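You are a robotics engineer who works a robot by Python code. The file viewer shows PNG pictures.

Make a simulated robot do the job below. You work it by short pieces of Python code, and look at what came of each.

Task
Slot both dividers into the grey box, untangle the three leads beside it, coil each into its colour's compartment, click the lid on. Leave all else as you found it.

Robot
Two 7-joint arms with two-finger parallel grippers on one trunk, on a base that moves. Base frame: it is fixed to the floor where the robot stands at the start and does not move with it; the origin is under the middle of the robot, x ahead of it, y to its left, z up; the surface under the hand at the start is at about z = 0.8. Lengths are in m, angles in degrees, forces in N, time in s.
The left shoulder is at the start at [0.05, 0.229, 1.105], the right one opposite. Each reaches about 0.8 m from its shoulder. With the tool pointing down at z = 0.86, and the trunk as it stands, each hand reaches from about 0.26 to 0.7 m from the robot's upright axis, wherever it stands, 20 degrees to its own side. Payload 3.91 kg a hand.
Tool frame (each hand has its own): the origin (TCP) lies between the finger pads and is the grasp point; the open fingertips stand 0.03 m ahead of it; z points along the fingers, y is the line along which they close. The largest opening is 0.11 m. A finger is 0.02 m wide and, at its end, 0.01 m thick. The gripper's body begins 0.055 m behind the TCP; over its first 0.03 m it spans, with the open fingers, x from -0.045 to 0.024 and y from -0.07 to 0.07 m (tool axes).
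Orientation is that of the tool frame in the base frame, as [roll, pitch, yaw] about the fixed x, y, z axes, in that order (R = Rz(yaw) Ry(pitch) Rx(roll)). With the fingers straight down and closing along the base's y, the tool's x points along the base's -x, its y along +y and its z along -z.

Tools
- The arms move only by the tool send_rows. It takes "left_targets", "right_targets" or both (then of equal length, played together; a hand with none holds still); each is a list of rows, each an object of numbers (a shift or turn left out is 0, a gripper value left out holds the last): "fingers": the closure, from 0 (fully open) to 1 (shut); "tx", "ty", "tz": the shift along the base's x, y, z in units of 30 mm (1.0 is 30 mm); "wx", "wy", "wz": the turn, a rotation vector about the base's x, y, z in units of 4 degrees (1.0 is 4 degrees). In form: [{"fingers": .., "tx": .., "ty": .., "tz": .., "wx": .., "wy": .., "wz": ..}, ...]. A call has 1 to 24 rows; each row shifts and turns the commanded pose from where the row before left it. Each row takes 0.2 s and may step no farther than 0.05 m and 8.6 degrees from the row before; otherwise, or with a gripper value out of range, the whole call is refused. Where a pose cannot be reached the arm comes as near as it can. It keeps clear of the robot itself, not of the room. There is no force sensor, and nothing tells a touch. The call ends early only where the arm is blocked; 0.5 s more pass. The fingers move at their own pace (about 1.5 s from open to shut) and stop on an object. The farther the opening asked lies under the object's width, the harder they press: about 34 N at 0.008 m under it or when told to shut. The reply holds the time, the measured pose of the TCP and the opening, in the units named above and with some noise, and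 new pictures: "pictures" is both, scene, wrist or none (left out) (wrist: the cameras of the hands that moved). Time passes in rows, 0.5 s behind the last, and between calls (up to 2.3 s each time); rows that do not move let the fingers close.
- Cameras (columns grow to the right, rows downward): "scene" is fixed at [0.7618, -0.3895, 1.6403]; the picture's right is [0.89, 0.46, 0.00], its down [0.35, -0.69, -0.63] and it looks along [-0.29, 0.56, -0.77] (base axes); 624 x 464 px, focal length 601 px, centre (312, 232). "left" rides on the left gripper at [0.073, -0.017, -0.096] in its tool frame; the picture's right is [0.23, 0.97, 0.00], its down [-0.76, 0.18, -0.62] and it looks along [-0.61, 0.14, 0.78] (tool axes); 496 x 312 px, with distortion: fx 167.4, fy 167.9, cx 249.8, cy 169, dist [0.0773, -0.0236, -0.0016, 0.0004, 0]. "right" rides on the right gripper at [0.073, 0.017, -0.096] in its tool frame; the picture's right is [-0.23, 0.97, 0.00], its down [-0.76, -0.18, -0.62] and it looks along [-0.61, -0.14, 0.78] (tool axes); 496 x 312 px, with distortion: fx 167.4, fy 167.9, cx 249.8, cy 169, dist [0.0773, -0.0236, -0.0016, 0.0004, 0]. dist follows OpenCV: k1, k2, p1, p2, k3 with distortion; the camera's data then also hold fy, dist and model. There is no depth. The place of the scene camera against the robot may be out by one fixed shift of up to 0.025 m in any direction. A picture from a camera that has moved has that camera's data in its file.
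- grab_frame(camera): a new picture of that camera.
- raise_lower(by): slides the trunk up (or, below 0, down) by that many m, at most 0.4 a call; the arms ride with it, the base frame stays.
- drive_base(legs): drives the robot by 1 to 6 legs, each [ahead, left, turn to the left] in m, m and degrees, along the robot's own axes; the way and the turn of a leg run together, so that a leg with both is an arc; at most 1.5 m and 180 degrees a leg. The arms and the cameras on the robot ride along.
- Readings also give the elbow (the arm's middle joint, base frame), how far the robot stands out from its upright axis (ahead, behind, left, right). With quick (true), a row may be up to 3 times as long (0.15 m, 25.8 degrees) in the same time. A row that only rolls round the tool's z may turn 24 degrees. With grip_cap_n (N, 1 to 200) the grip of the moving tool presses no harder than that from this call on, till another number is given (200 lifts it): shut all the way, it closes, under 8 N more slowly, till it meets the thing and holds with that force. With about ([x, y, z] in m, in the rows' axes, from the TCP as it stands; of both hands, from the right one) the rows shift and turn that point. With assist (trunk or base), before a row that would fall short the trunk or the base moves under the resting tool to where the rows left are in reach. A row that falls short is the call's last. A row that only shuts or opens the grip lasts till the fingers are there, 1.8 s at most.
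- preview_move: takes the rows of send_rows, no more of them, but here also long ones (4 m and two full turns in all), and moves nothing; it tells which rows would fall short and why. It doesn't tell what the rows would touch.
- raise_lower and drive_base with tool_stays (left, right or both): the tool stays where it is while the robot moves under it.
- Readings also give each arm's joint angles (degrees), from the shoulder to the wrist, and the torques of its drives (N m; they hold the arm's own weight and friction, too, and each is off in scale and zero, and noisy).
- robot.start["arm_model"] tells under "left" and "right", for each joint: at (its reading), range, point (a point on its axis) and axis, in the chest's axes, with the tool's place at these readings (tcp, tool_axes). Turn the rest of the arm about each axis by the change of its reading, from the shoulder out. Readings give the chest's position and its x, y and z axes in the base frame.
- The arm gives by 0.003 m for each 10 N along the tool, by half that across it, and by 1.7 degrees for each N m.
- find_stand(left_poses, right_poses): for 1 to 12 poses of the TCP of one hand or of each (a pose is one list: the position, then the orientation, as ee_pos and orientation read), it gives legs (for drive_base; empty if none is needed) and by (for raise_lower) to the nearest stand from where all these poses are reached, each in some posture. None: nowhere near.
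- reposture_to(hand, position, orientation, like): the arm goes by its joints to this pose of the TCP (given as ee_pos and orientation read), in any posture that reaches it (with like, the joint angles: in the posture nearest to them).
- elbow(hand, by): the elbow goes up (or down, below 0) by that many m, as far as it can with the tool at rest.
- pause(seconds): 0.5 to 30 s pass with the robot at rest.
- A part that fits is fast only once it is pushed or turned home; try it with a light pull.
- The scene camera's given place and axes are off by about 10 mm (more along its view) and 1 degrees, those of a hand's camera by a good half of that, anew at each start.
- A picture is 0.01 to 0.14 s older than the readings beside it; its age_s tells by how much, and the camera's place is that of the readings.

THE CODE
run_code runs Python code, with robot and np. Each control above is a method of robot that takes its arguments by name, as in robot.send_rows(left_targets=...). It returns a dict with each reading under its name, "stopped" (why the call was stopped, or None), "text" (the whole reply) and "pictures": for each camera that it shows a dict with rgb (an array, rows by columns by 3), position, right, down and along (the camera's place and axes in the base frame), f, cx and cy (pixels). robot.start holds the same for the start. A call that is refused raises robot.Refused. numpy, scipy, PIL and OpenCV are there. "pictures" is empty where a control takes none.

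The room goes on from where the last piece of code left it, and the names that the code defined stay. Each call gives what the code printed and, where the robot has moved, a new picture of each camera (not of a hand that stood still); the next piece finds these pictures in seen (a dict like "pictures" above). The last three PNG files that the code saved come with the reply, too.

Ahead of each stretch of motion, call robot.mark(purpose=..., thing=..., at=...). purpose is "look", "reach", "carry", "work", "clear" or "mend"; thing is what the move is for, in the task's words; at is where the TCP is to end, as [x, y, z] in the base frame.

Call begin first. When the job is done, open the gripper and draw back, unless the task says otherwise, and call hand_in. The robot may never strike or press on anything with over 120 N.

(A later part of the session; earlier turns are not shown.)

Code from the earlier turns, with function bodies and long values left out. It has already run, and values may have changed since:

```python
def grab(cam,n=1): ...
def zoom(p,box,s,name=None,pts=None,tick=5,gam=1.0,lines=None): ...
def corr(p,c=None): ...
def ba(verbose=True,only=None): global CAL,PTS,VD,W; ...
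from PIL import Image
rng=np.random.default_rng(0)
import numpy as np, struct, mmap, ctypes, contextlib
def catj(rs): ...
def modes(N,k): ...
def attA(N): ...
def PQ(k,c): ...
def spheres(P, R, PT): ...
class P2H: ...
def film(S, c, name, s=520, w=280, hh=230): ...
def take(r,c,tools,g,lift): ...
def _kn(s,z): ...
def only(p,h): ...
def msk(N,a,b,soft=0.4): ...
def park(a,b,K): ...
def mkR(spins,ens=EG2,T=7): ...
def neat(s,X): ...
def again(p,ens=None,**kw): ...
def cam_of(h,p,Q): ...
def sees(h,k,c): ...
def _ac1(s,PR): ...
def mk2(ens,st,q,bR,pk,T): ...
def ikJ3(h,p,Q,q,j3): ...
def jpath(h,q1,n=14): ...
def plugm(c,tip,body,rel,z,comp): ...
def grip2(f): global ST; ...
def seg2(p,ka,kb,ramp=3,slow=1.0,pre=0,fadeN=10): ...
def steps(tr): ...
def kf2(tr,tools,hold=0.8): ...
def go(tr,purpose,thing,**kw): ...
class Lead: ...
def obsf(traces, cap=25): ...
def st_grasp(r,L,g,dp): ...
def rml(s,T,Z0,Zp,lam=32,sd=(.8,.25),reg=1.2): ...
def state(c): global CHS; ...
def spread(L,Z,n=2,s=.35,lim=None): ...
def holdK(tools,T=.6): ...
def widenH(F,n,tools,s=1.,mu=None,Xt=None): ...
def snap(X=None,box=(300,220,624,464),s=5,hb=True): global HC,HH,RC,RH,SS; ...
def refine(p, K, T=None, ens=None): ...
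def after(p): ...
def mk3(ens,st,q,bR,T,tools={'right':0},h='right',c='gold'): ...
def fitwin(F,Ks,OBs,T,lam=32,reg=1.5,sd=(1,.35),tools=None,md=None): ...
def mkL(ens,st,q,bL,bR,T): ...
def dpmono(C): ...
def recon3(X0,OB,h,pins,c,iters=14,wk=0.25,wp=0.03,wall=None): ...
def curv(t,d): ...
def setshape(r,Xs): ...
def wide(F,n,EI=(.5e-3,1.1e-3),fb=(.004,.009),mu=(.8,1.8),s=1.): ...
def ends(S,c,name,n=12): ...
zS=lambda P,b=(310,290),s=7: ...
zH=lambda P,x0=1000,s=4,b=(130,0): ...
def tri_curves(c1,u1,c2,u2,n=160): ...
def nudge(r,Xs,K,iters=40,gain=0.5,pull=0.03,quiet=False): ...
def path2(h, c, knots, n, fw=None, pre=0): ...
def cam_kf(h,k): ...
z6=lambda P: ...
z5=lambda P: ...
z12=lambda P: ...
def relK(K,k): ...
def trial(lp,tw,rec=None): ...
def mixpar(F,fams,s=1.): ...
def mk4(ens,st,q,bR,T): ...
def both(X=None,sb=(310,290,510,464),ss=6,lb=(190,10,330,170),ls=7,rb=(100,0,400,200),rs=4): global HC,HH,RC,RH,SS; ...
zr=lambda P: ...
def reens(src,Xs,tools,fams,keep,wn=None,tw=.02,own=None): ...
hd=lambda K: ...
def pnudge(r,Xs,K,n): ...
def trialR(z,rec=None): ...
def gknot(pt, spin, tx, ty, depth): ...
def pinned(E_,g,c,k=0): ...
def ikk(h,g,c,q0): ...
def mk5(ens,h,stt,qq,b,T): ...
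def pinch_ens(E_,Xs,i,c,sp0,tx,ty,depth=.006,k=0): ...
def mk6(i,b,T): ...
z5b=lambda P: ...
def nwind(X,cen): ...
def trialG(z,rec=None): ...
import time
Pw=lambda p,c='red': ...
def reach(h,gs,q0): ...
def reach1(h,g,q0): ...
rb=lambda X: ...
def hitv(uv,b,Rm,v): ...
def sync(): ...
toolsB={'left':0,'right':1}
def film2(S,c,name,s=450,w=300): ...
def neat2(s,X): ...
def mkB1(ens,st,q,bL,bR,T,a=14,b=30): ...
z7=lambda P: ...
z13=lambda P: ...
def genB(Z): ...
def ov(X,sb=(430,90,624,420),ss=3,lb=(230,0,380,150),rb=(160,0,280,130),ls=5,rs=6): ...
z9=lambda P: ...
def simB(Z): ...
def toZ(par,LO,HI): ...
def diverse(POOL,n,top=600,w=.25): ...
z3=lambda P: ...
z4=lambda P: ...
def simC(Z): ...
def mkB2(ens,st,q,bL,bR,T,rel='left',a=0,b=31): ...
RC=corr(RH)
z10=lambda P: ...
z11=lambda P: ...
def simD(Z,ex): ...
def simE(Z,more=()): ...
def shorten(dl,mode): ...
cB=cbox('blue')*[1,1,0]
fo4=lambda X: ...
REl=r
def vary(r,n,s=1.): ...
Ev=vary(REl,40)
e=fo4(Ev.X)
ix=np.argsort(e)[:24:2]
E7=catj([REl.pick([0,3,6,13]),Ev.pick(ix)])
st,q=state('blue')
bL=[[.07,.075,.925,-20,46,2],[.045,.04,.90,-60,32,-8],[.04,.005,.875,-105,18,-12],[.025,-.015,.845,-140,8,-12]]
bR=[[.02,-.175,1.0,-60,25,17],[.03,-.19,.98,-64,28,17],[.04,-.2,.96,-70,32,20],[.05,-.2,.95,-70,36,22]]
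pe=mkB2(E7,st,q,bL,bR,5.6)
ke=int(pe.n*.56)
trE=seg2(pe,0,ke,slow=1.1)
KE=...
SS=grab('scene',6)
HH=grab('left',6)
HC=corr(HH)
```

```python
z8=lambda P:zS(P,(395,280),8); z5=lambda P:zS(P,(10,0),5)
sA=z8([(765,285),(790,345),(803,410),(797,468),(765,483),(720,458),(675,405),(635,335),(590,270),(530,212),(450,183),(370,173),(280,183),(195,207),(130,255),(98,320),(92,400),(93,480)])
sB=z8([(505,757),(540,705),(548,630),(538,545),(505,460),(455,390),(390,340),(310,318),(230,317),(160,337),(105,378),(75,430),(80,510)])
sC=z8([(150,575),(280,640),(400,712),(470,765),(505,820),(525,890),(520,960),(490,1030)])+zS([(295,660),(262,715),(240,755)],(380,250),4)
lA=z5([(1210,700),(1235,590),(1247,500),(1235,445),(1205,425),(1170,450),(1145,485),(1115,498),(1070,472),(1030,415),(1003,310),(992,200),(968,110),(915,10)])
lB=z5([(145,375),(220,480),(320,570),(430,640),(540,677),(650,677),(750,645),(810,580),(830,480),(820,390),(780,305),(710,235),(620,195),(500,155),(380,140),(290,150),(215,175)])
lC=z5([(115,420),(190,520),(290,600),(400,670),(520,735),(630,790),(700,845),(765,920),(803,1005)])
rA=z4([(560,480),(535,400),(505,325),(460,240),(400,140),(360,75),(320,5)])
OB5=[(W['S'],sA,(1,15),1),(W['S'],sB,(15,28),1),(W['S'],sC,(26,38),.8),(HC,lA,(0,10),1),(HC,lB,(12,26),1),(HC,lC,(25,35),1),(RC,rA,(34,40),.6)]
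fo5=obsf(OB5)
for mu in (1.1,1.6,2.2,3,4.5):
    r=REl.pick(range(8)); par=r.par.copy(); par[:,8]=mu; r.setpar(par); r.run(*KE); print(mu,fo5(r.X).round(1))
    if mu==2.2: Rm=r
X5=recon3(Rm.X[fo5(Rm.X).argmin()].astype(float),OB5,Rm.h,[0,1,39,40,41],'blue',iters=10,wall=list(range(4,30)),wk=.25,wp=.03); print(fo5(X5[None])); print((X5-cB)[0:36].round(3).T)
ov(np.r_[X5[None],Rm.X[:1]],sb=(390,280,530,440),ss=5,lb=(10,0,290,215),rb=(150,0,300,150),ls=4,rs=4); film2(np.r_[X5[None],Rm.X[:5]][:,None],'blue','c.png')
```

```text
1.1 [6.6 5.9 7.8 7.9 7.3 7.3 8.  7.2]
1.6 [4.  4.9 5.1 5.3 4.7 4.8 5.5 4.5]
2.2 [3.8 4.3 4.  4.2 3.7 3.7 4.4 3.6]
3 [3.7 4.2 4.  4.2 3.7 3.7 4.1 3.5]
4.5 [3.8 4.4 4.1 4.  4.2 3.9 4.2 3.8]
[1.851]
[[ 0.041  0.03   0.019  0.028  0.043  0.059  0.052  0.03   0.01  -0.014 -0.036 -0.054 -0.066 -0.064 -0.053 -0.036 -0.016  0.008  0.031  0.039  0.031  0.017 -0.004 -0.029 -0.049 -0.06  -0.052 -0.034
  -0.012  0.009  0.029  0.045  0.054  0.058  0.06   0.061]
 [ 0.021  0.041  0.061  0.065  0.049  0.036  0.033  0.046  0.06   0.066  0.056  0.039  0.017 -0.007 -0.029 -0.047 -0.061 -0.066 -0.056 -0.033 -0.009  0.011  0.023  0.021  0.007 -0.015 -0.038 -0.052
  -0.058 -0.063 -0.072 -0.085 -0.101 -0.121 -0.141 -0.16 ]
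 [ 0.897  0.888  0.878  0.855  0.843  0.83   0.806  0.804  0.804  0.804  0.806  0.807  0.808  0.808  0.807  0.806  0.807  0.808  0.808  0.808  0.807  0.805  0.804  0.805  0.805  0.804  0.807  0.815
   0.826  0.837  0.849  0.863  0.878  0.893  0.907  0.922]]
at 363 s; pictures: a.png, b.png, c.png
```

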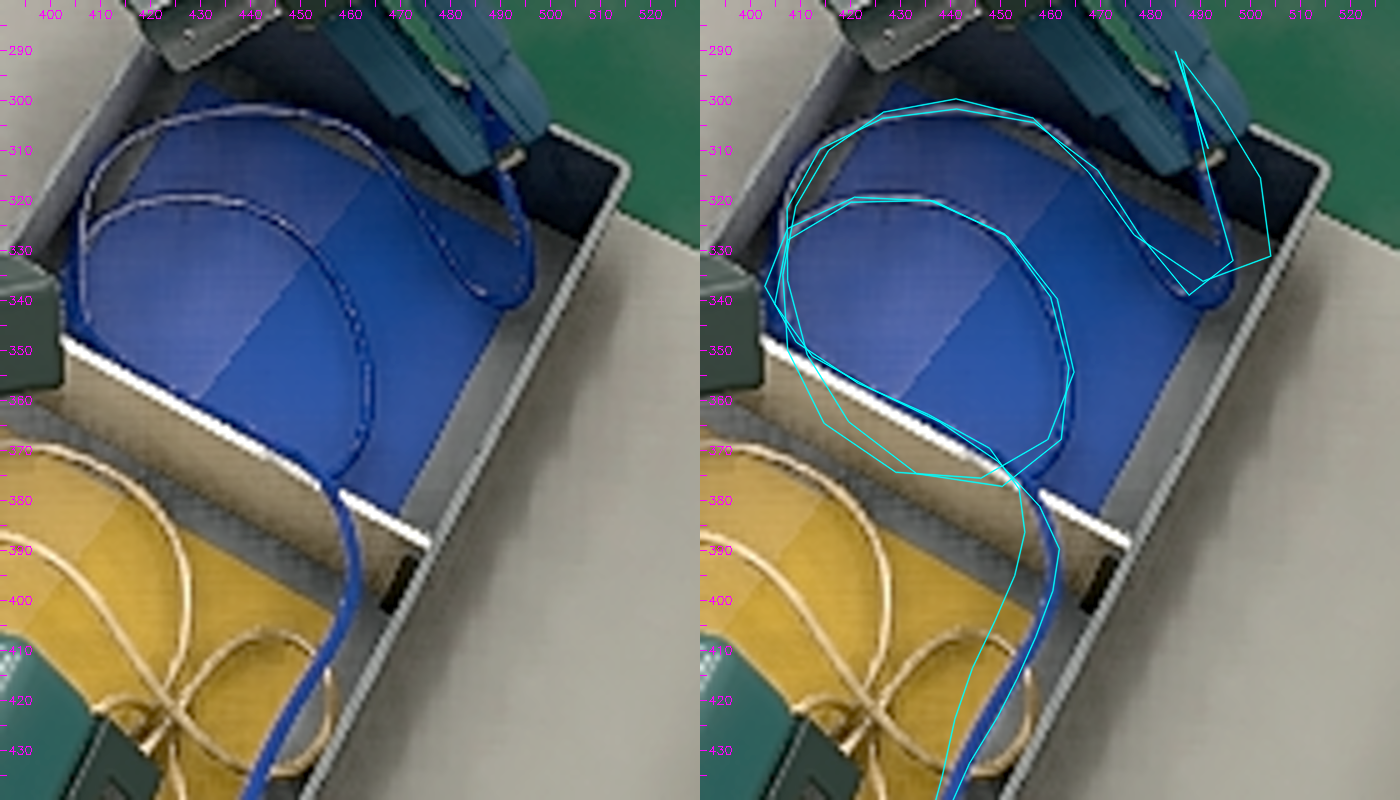

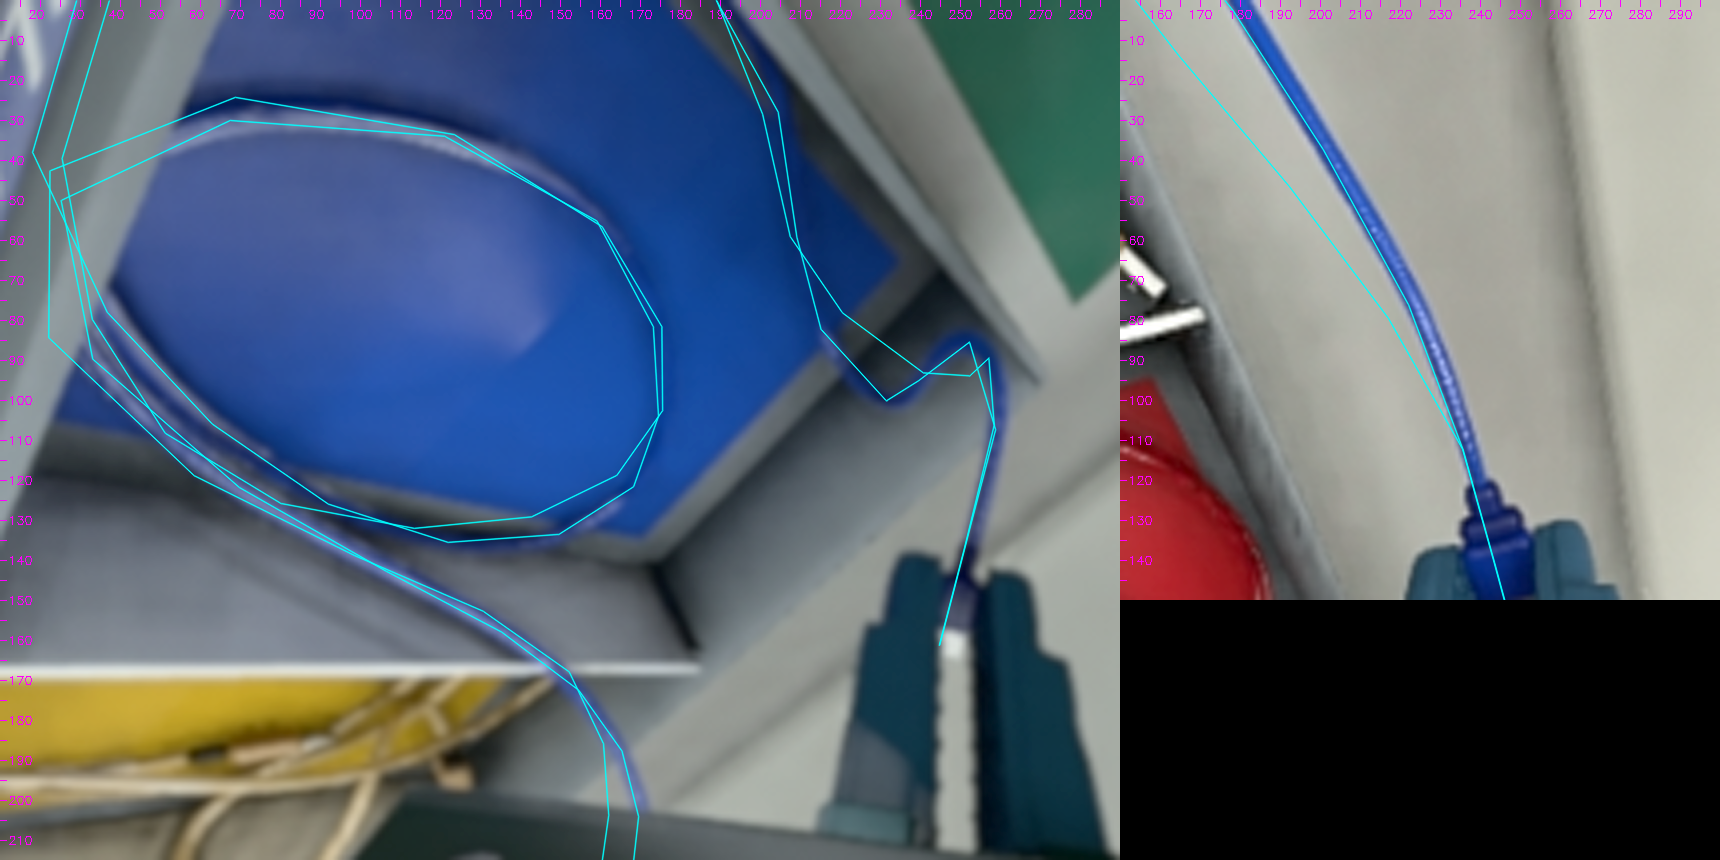

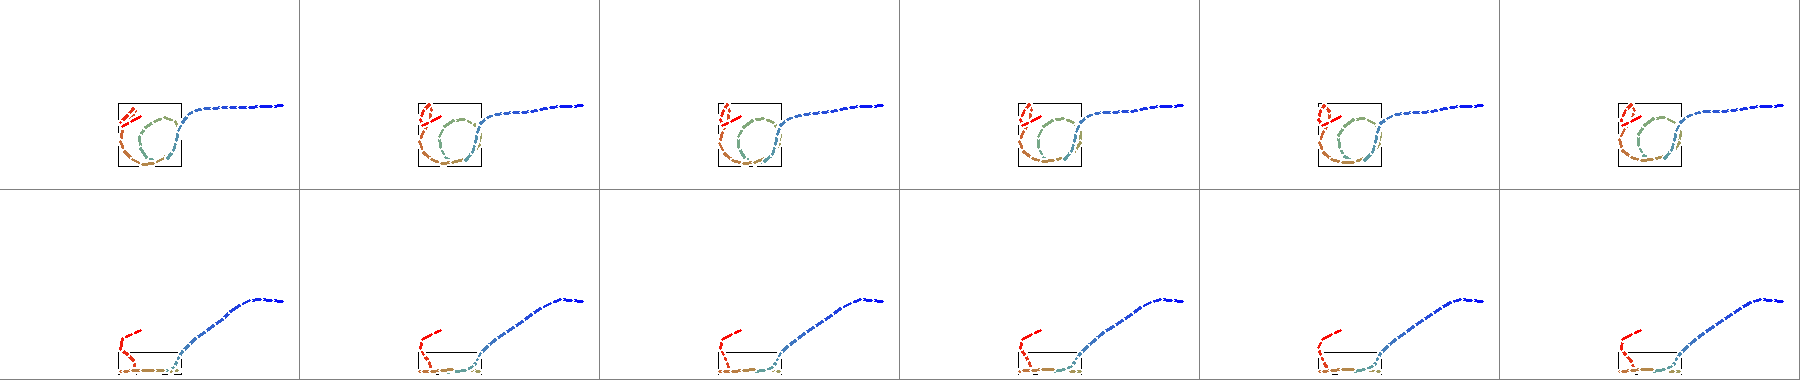

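```python
Ev=vary(REl,48,.8); par=Ev.par.copy(); par[:,8]=rng.uniform(1.8,3.5,48); Ev.setpar(par); Ev.run(*KE); e=fo5(Ev.X); ix=np.argsort(e)[:20]; print(e[ix].round(1))
En=nudge(Ev.pick(ix[1::2]),X5,toolsB,iters=12,gain=.25); print(fo5(En.X).round(1)); E9=catj([Ev.pick(ix[0:16:2]),En.pick(np.argsort(En.drift)[:8])]); E9=E9.pick(np.arange(16).reshape(2,8).T.ravel()); st,q=state('blue'); print(st)
bL=[[.015,.0,.895,-85,30,-8],[.02,-.025,.868,-110,14,-18],[.015,-.035,.846,-130,6,-18]]
bR=[[.04,-.26,.975,-88,40,10],[.05,-.23,.965,-80,40,16],[.06,-.20,.955,-70,42,20]]
pf=mkB2(E9,st,q,bL,bR,4.0,b=29); pf.ws=3; pf.rn=.035; pf.wtop=20; pf.show(); ends(pf.S[-1,0],'blue','a.png'); pf.opt(100,48,3,(.9,.4)); film2(pf.S[1:,0,:4],'blue','b.png'); ends(pf.S[-1,0],'blue','c.png'); print(pf.S[-1,0,:,:29,2].max(-1).round(3))
```

```text
[3.4 3.5 3.6 3.6 3.6 3.7 3.7 3.7 3.7 3.7 3.7 3.8 3.8 3.8 3.9 3.9 3.9 3.9 3.9 3.9]
drift mm [1.  1.1 1.  1.  1.1 1.1 1.1 1.1 1.5 1. ] dOi [0.1  0.11 0.11 0.11 0.11 0.11 0.11 0.11]
[2.  2.  2.  2.  2.  2.  2.  2.  2.2 2. ]
{'left': array([  0.016,   0.029,   0.912, -58.304,  45.309,   3.705]), 'right': array([  0.046,  -0.276,   0.983, -94.775,  42.488,   5.956])}
f 1.41 arm 0.14 out [4 0 0 0 3 0 0 0 4 0 0 0 0 0 0 0] wind [2.  2.  2.  2.  1.9 2.  2.  2.  2.  2.  2.  2. ] turn [1.9 1.9 1.8 1.8 1.7 1.8 1.8 1.8 2.  1.8 1.8 1.9]
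left E 0.0001 cl 0.003 qend [  86.   28. -106.   80.   97.  -55.  -75.]
[[   0.016    0.029    0.912  -58.      45.       4.   ]
 [   0.015    0.       0.895  -85.      30.      -8.   ]
 [   0.02    -0.025    0.868 -110.      14.     -18.   ]
 [   0.015   -0.035    0.846 -130.       6.     -18.   ]]
right E 0.0001 cl 0.055 qend [ 77.  36. -83.  99.  48. -55. 137.]
[[  0.046  -0.276   0.983 -95.     42.      6.   ]
 [  0.04   -0.26    0.975 -88.     40.     10.   ]
 [  0.05   -0.23    0.965 -80.     40.     16.   ]
 [  0.06   -0.2     0.955 -70.     42.     20.   ]]
gap 0.068
it 63 med 2.74 -> 0.48
f 0.48 arm 0.17 out [0 0 0 0 0 0 0 0 0 0 0 0 0 0 0 0] wind [2.1 2.1 2.  2.1 2.1 2.1 2.1 2.1 2.1 2.1 2.1 2.1] turn [1.9 2.  1.9 2.  1.9 2.  1.9 1.9 2.  1.9 1.9 1.9]
left E 0.0001 cl 0.006 qend [  85.   34. -104.   83.  106.  -52.  -65.]
[[   0.016    0.029    0.912  -58.      45.       4.   ]
 [   0.028   -0.001    0.904  -72.      34.     -15.   ]
 [   0.012   -0.022    0.89   -96.      18.     -30.   ]
 [  -0.004   -0.029    0.848 -112.       2.     -26.   ]]
right E 0.0001 cl 0.027 qend [ 87.  40. -89.  94.  75. -50. 111.]
[[  0.046  -0.276   0.983 -95.     42.      6.   ]
 [  0.07   -0.304   0.988 -85.     55.     20.   ]
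 [  0.067  -0.262   0.976 -68.     49.     27.   ]
 [  0.061  -0.227   0.98  -58.     32.     26.   ]]
gap 0.127
[0.815 0.817 0.817 0.821 0.819 0.821 0.822 0.817 0.817 0.818 0.817 0.822 0.822 0.814 0.819 0.848]
at 363 s; pictures: a.png, b.png, c.png
```

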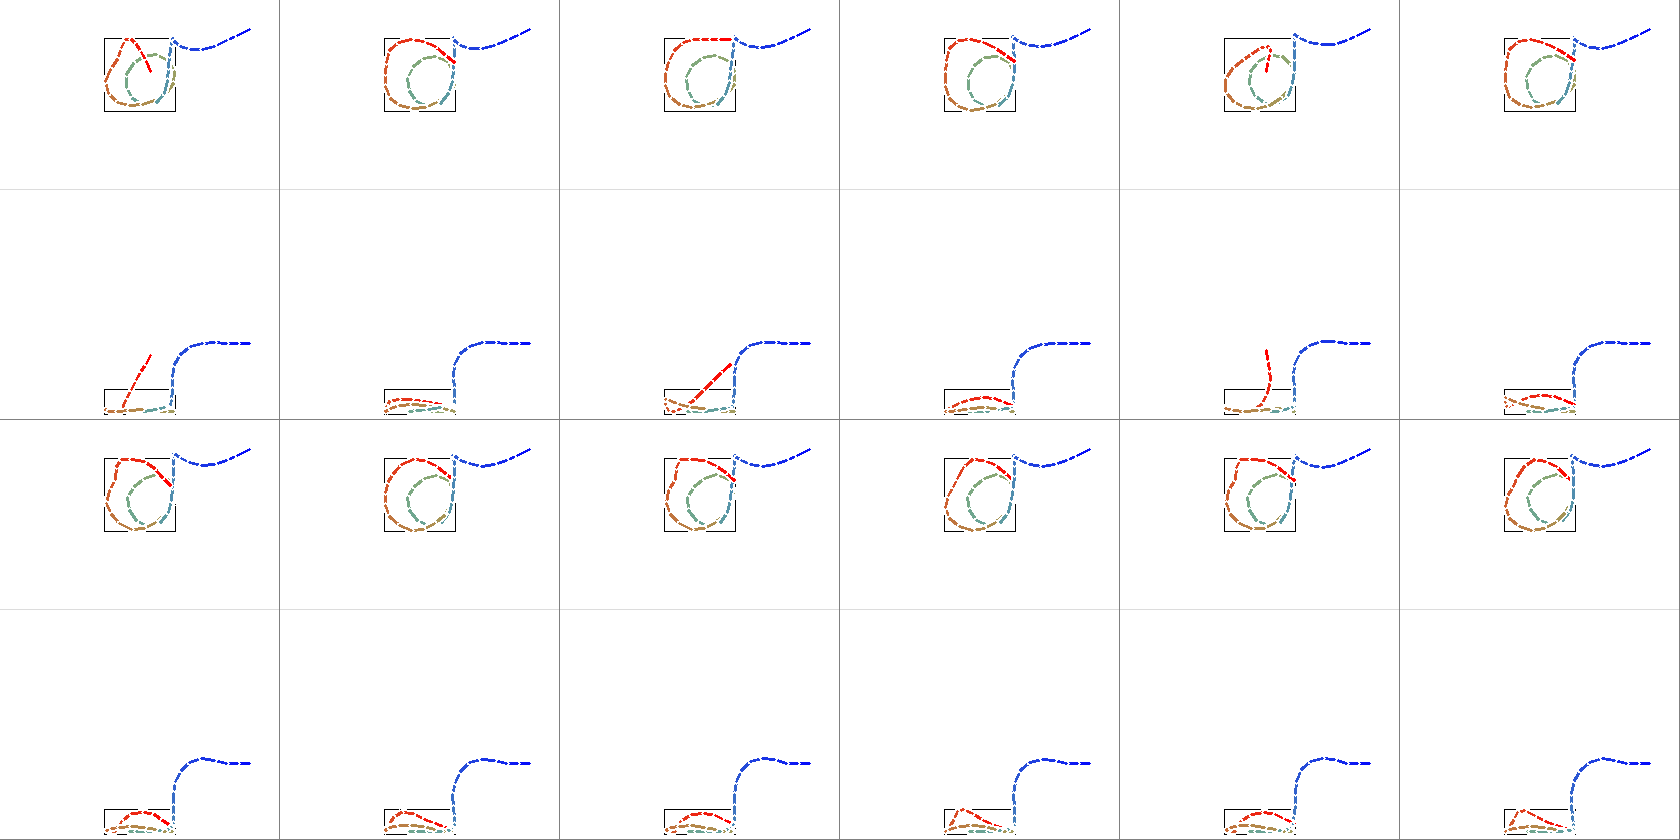

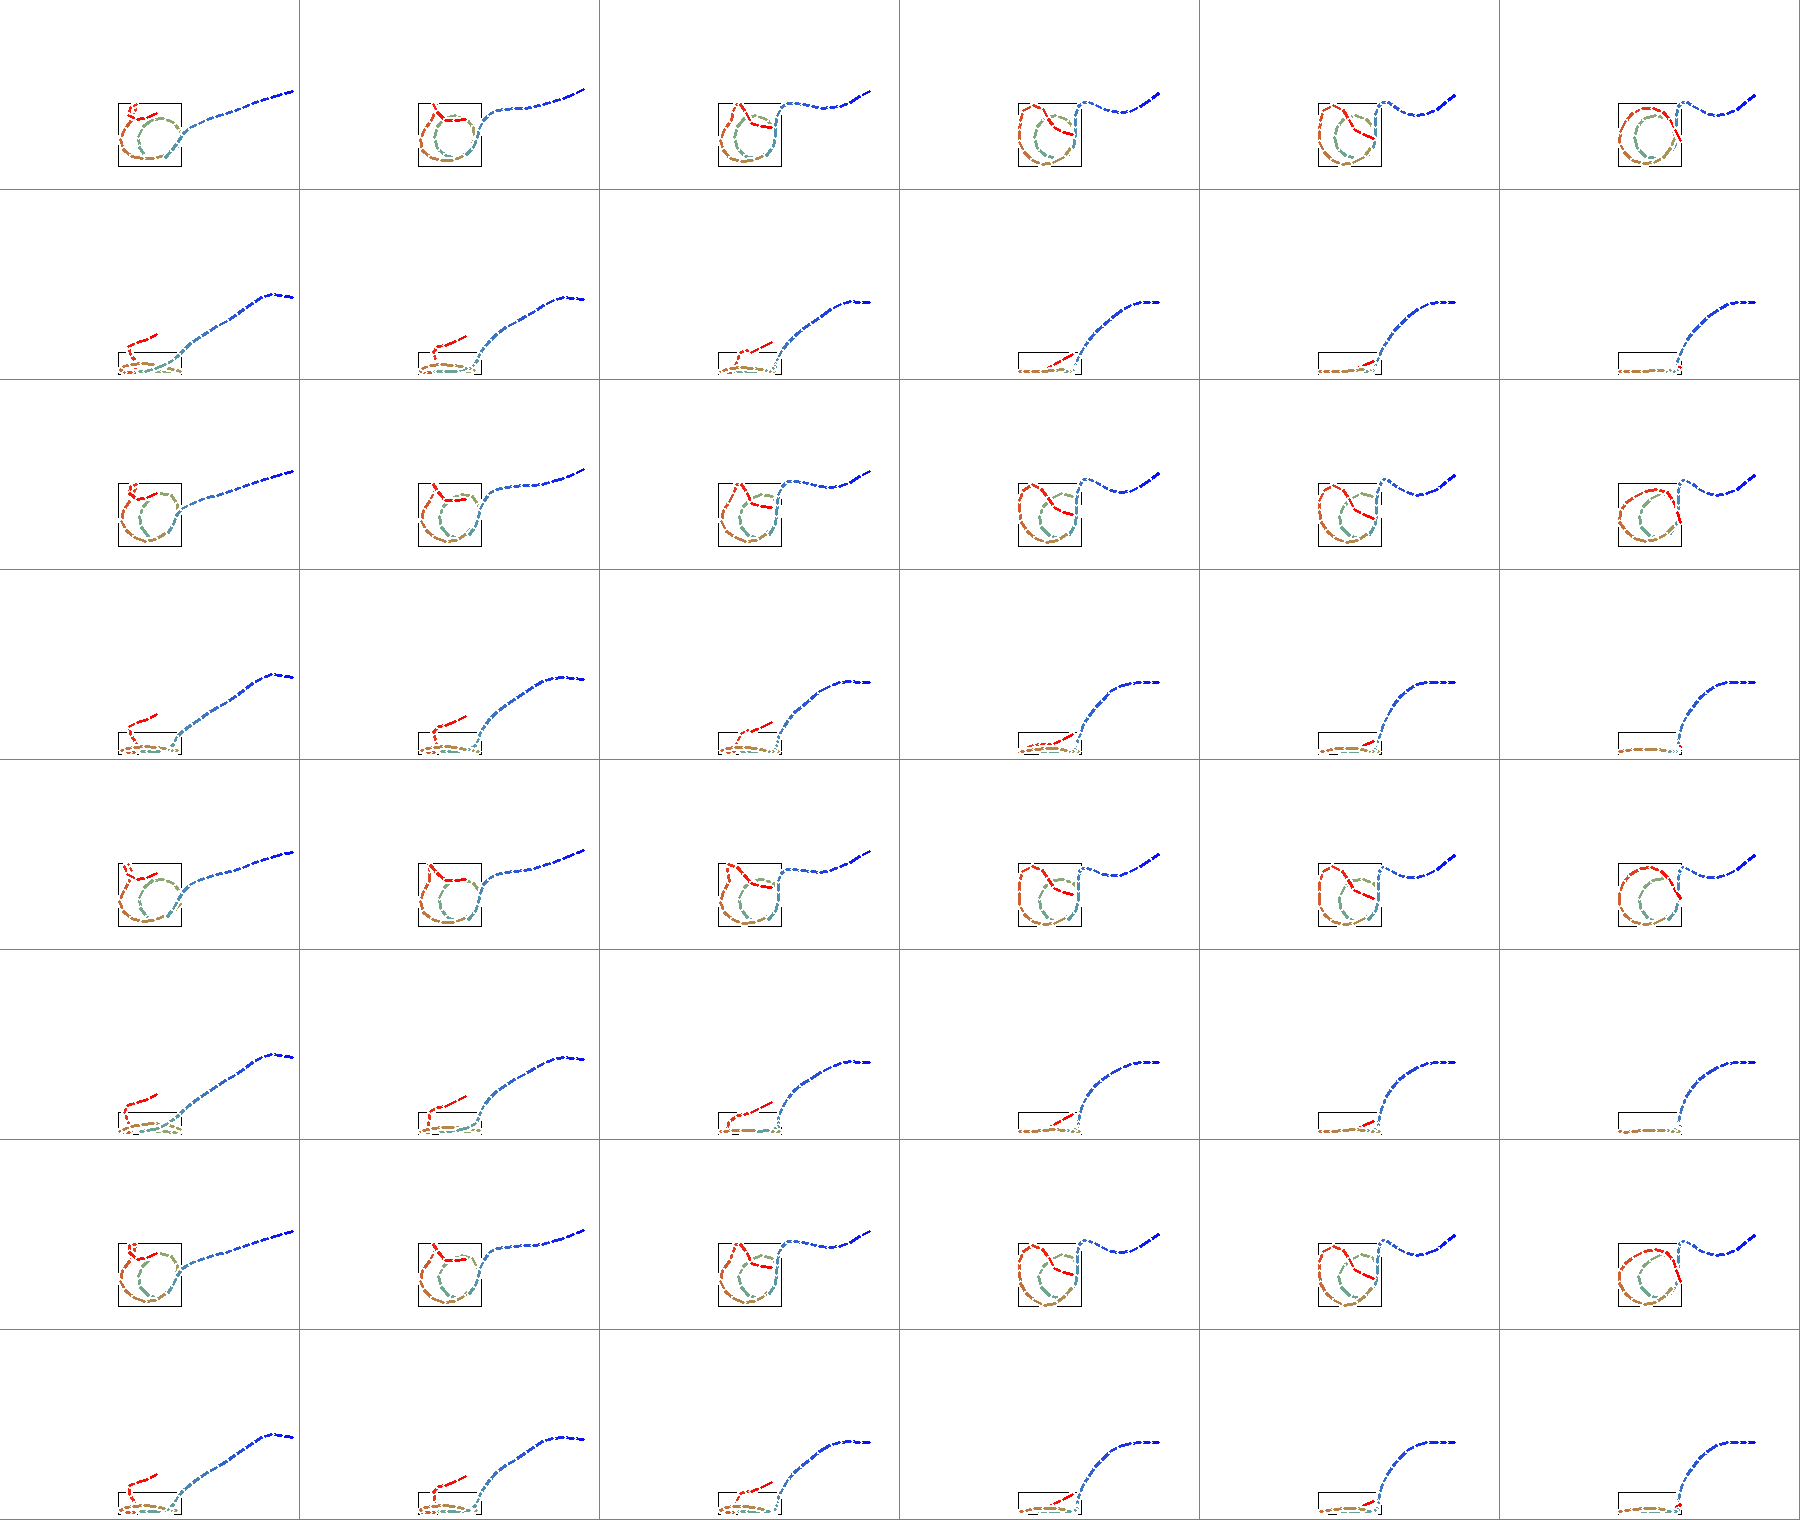

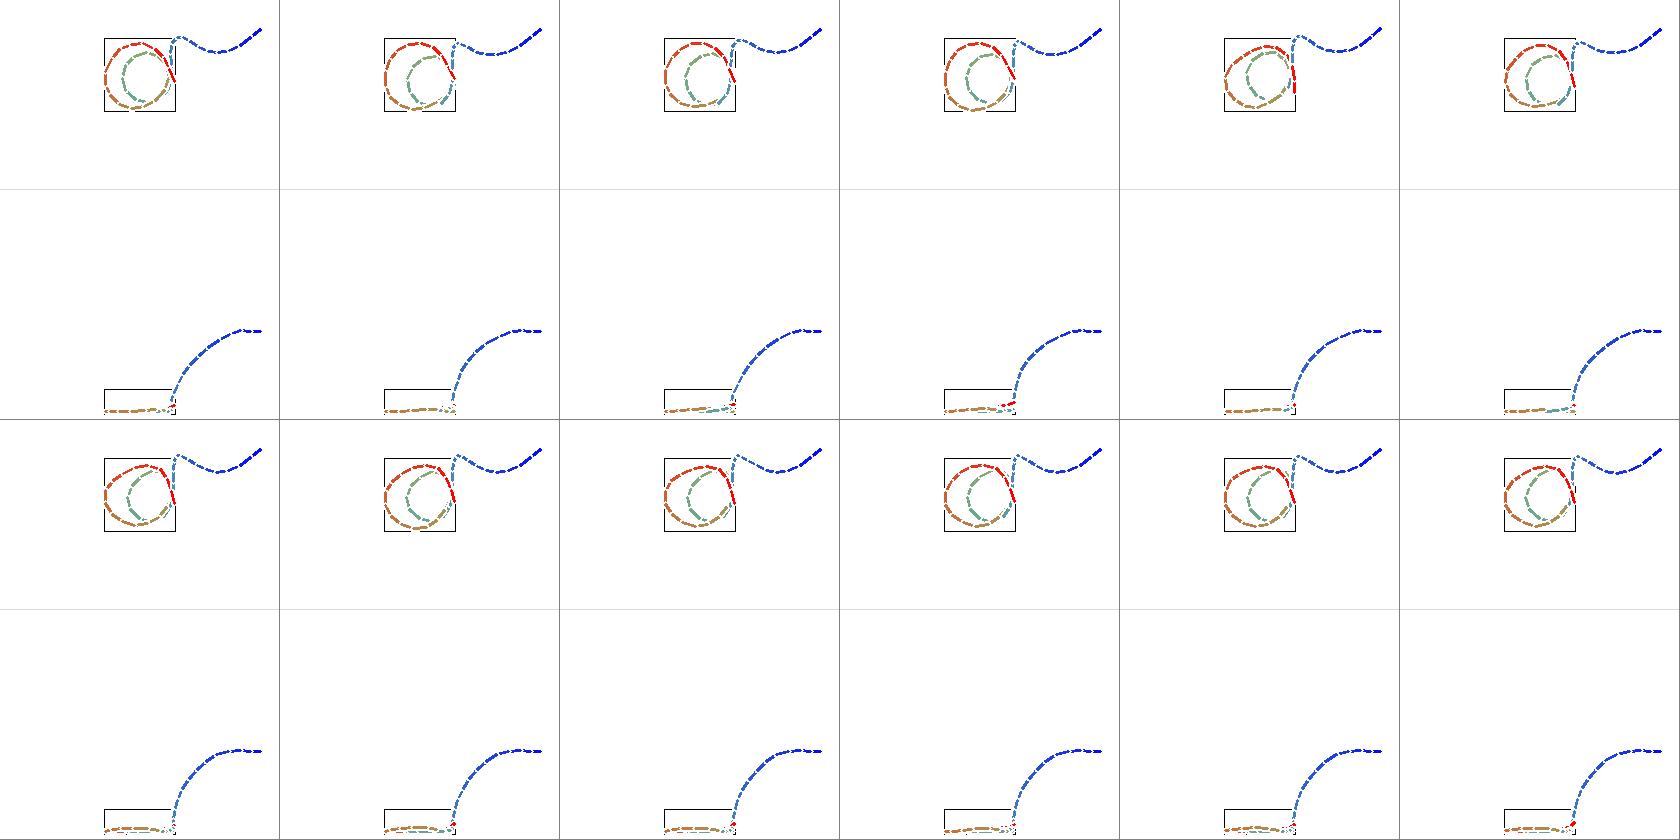

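```python
trF=seg2(pf,0,pf.n,slow=1.15)
if go(trF,'work','blue lead'):
    KF_=kf2(trF,toolsB,1.0); E10=E9.pick(range(len(E9.S))); E10.run(*KF_)
    both(None); ov(E10.X[:4],sb=(380,250,574,440),ss=4,lb=(60,0,420,200),rb=(100,0,400,170),ls=3,rs=2)
```

```text
23 rows: every row is in reach
{'left': (np.float64(0.007), np.float64(4.5), 23), 'right': (np.float64(0.008), np.float64(3.1), 23)}
t 367.6 stopped None
left [0.7343, 0.0726, 0.8499] [170.1, 24.7, 65.6] open 0.0084 err mm [ 0.1 -0.1  1.8] deg [-0.3  0.3 -0. ]
   J [89.8, 32.2, -111.7, 82.8, 112.9, -48.1, -67.0] T [15.01, 0.5, 6.01, -0.38, 0.03, 0.3, 0.05] elb [0.5642, 0.3764, 1.1297]
right [0.7784, -0.1313, 0.9825] [139.1, -0.7, 122.4] open 0.0151 err mm [-0.1 -0.   2.5] deg [-0.4 -0.1  0.1]
   J [99.4, 39.1, -105.4, 94.3, 82.4, -41.0, 113.0] T [12.25, -1.87, 9.71, -2.75, -0.57, 0.94, 0.12] elb [0.4609, -0.4046, 1.1761]
at 368 s; pictures: scene, right, left, c.png, a.png, b.png
```

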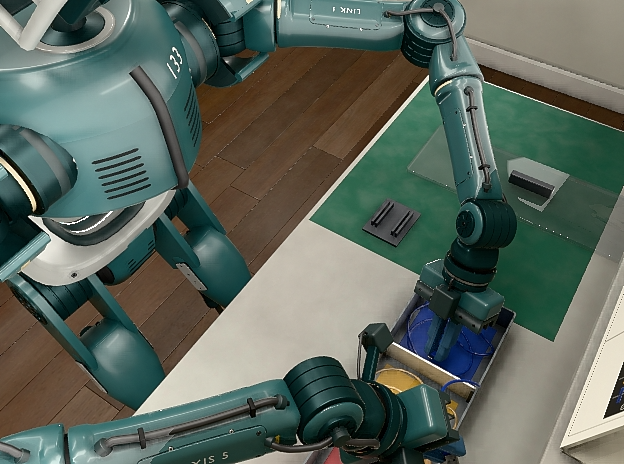

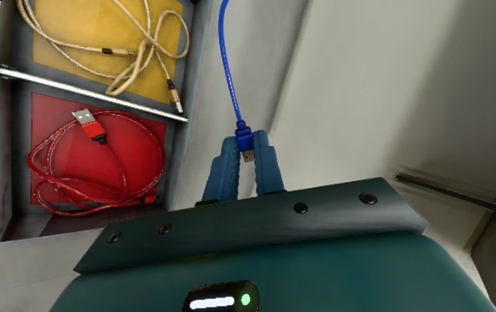

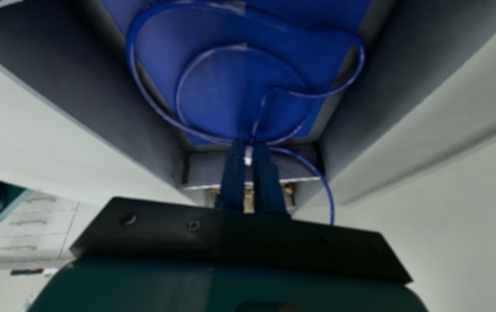

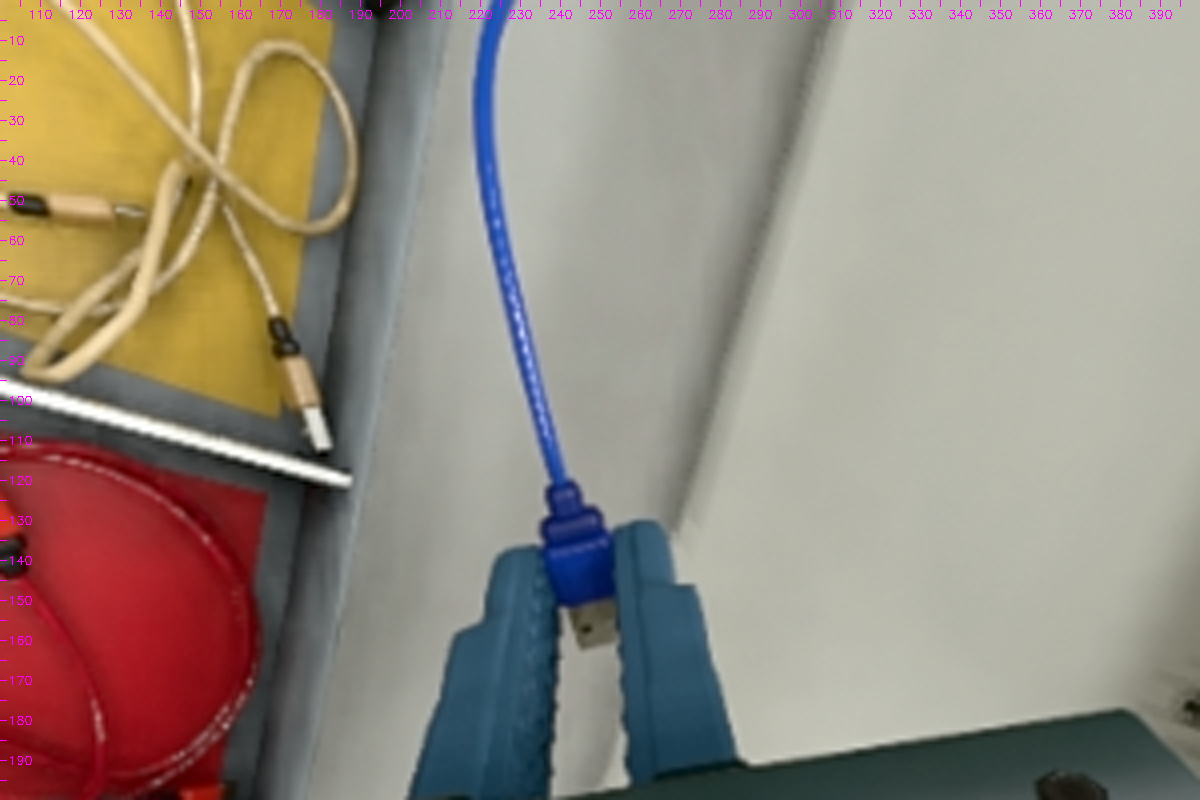

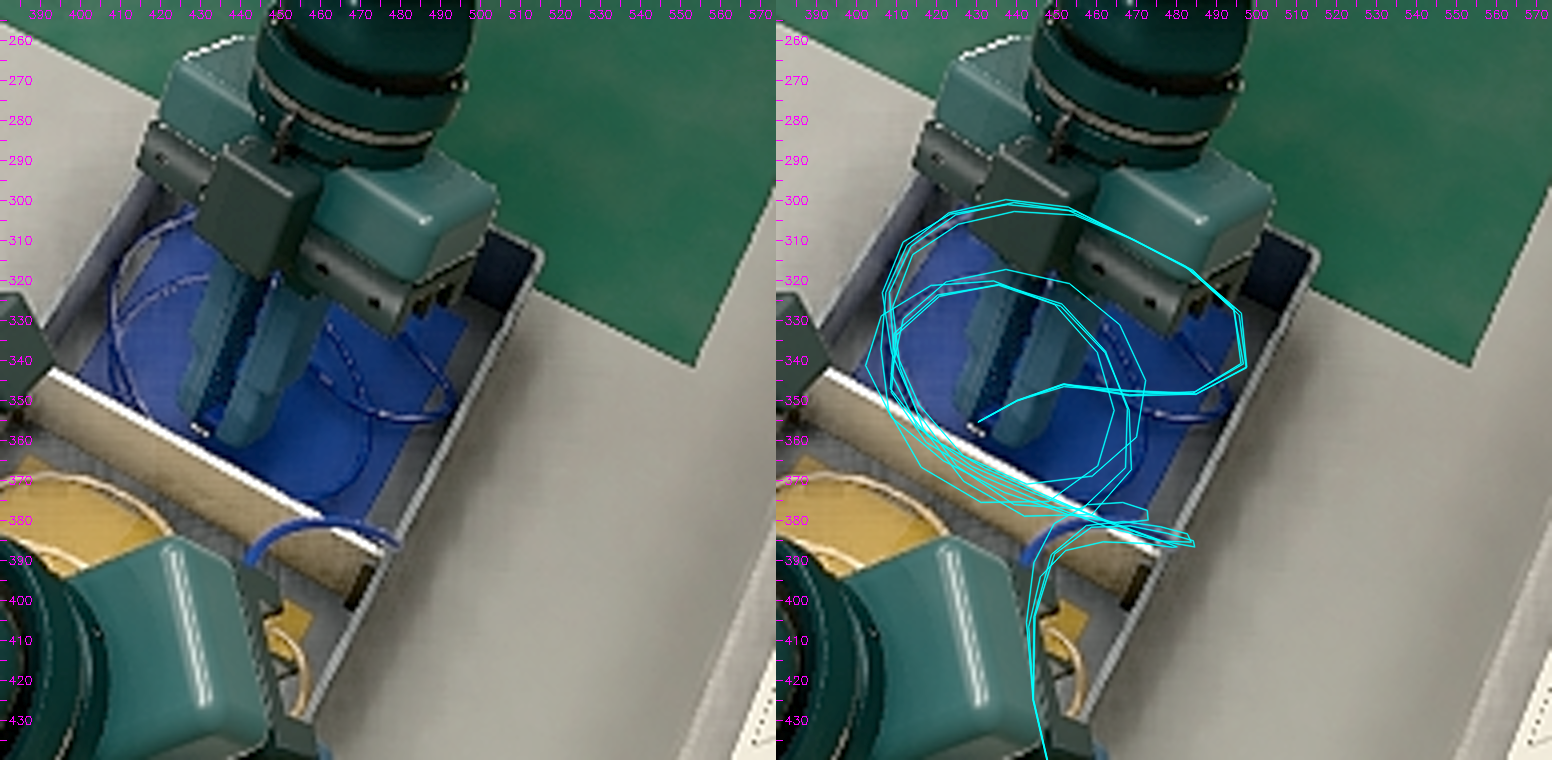

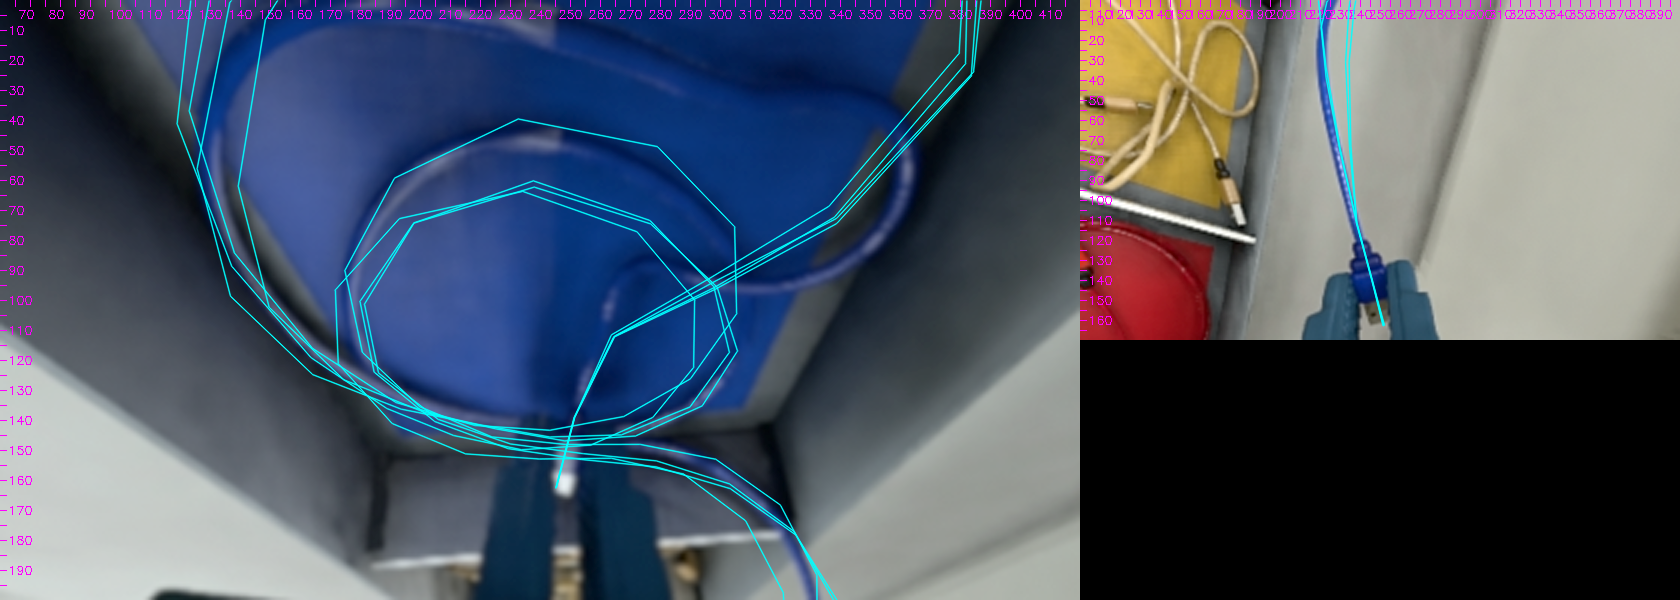

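```python
SS=grab('scene',6); HH=grab('left',8); HC=corr(HH)
Image.fromarray(zoom(HH,(110,0,390,215),5,gam=.45,tick=10)).save('a.png'); Image.fromarray(zoom(SS,(395,280,515,410),8,gam=.55)).save('b.png')
```

```text
at 368 s; pictures: a.png, b.png
```

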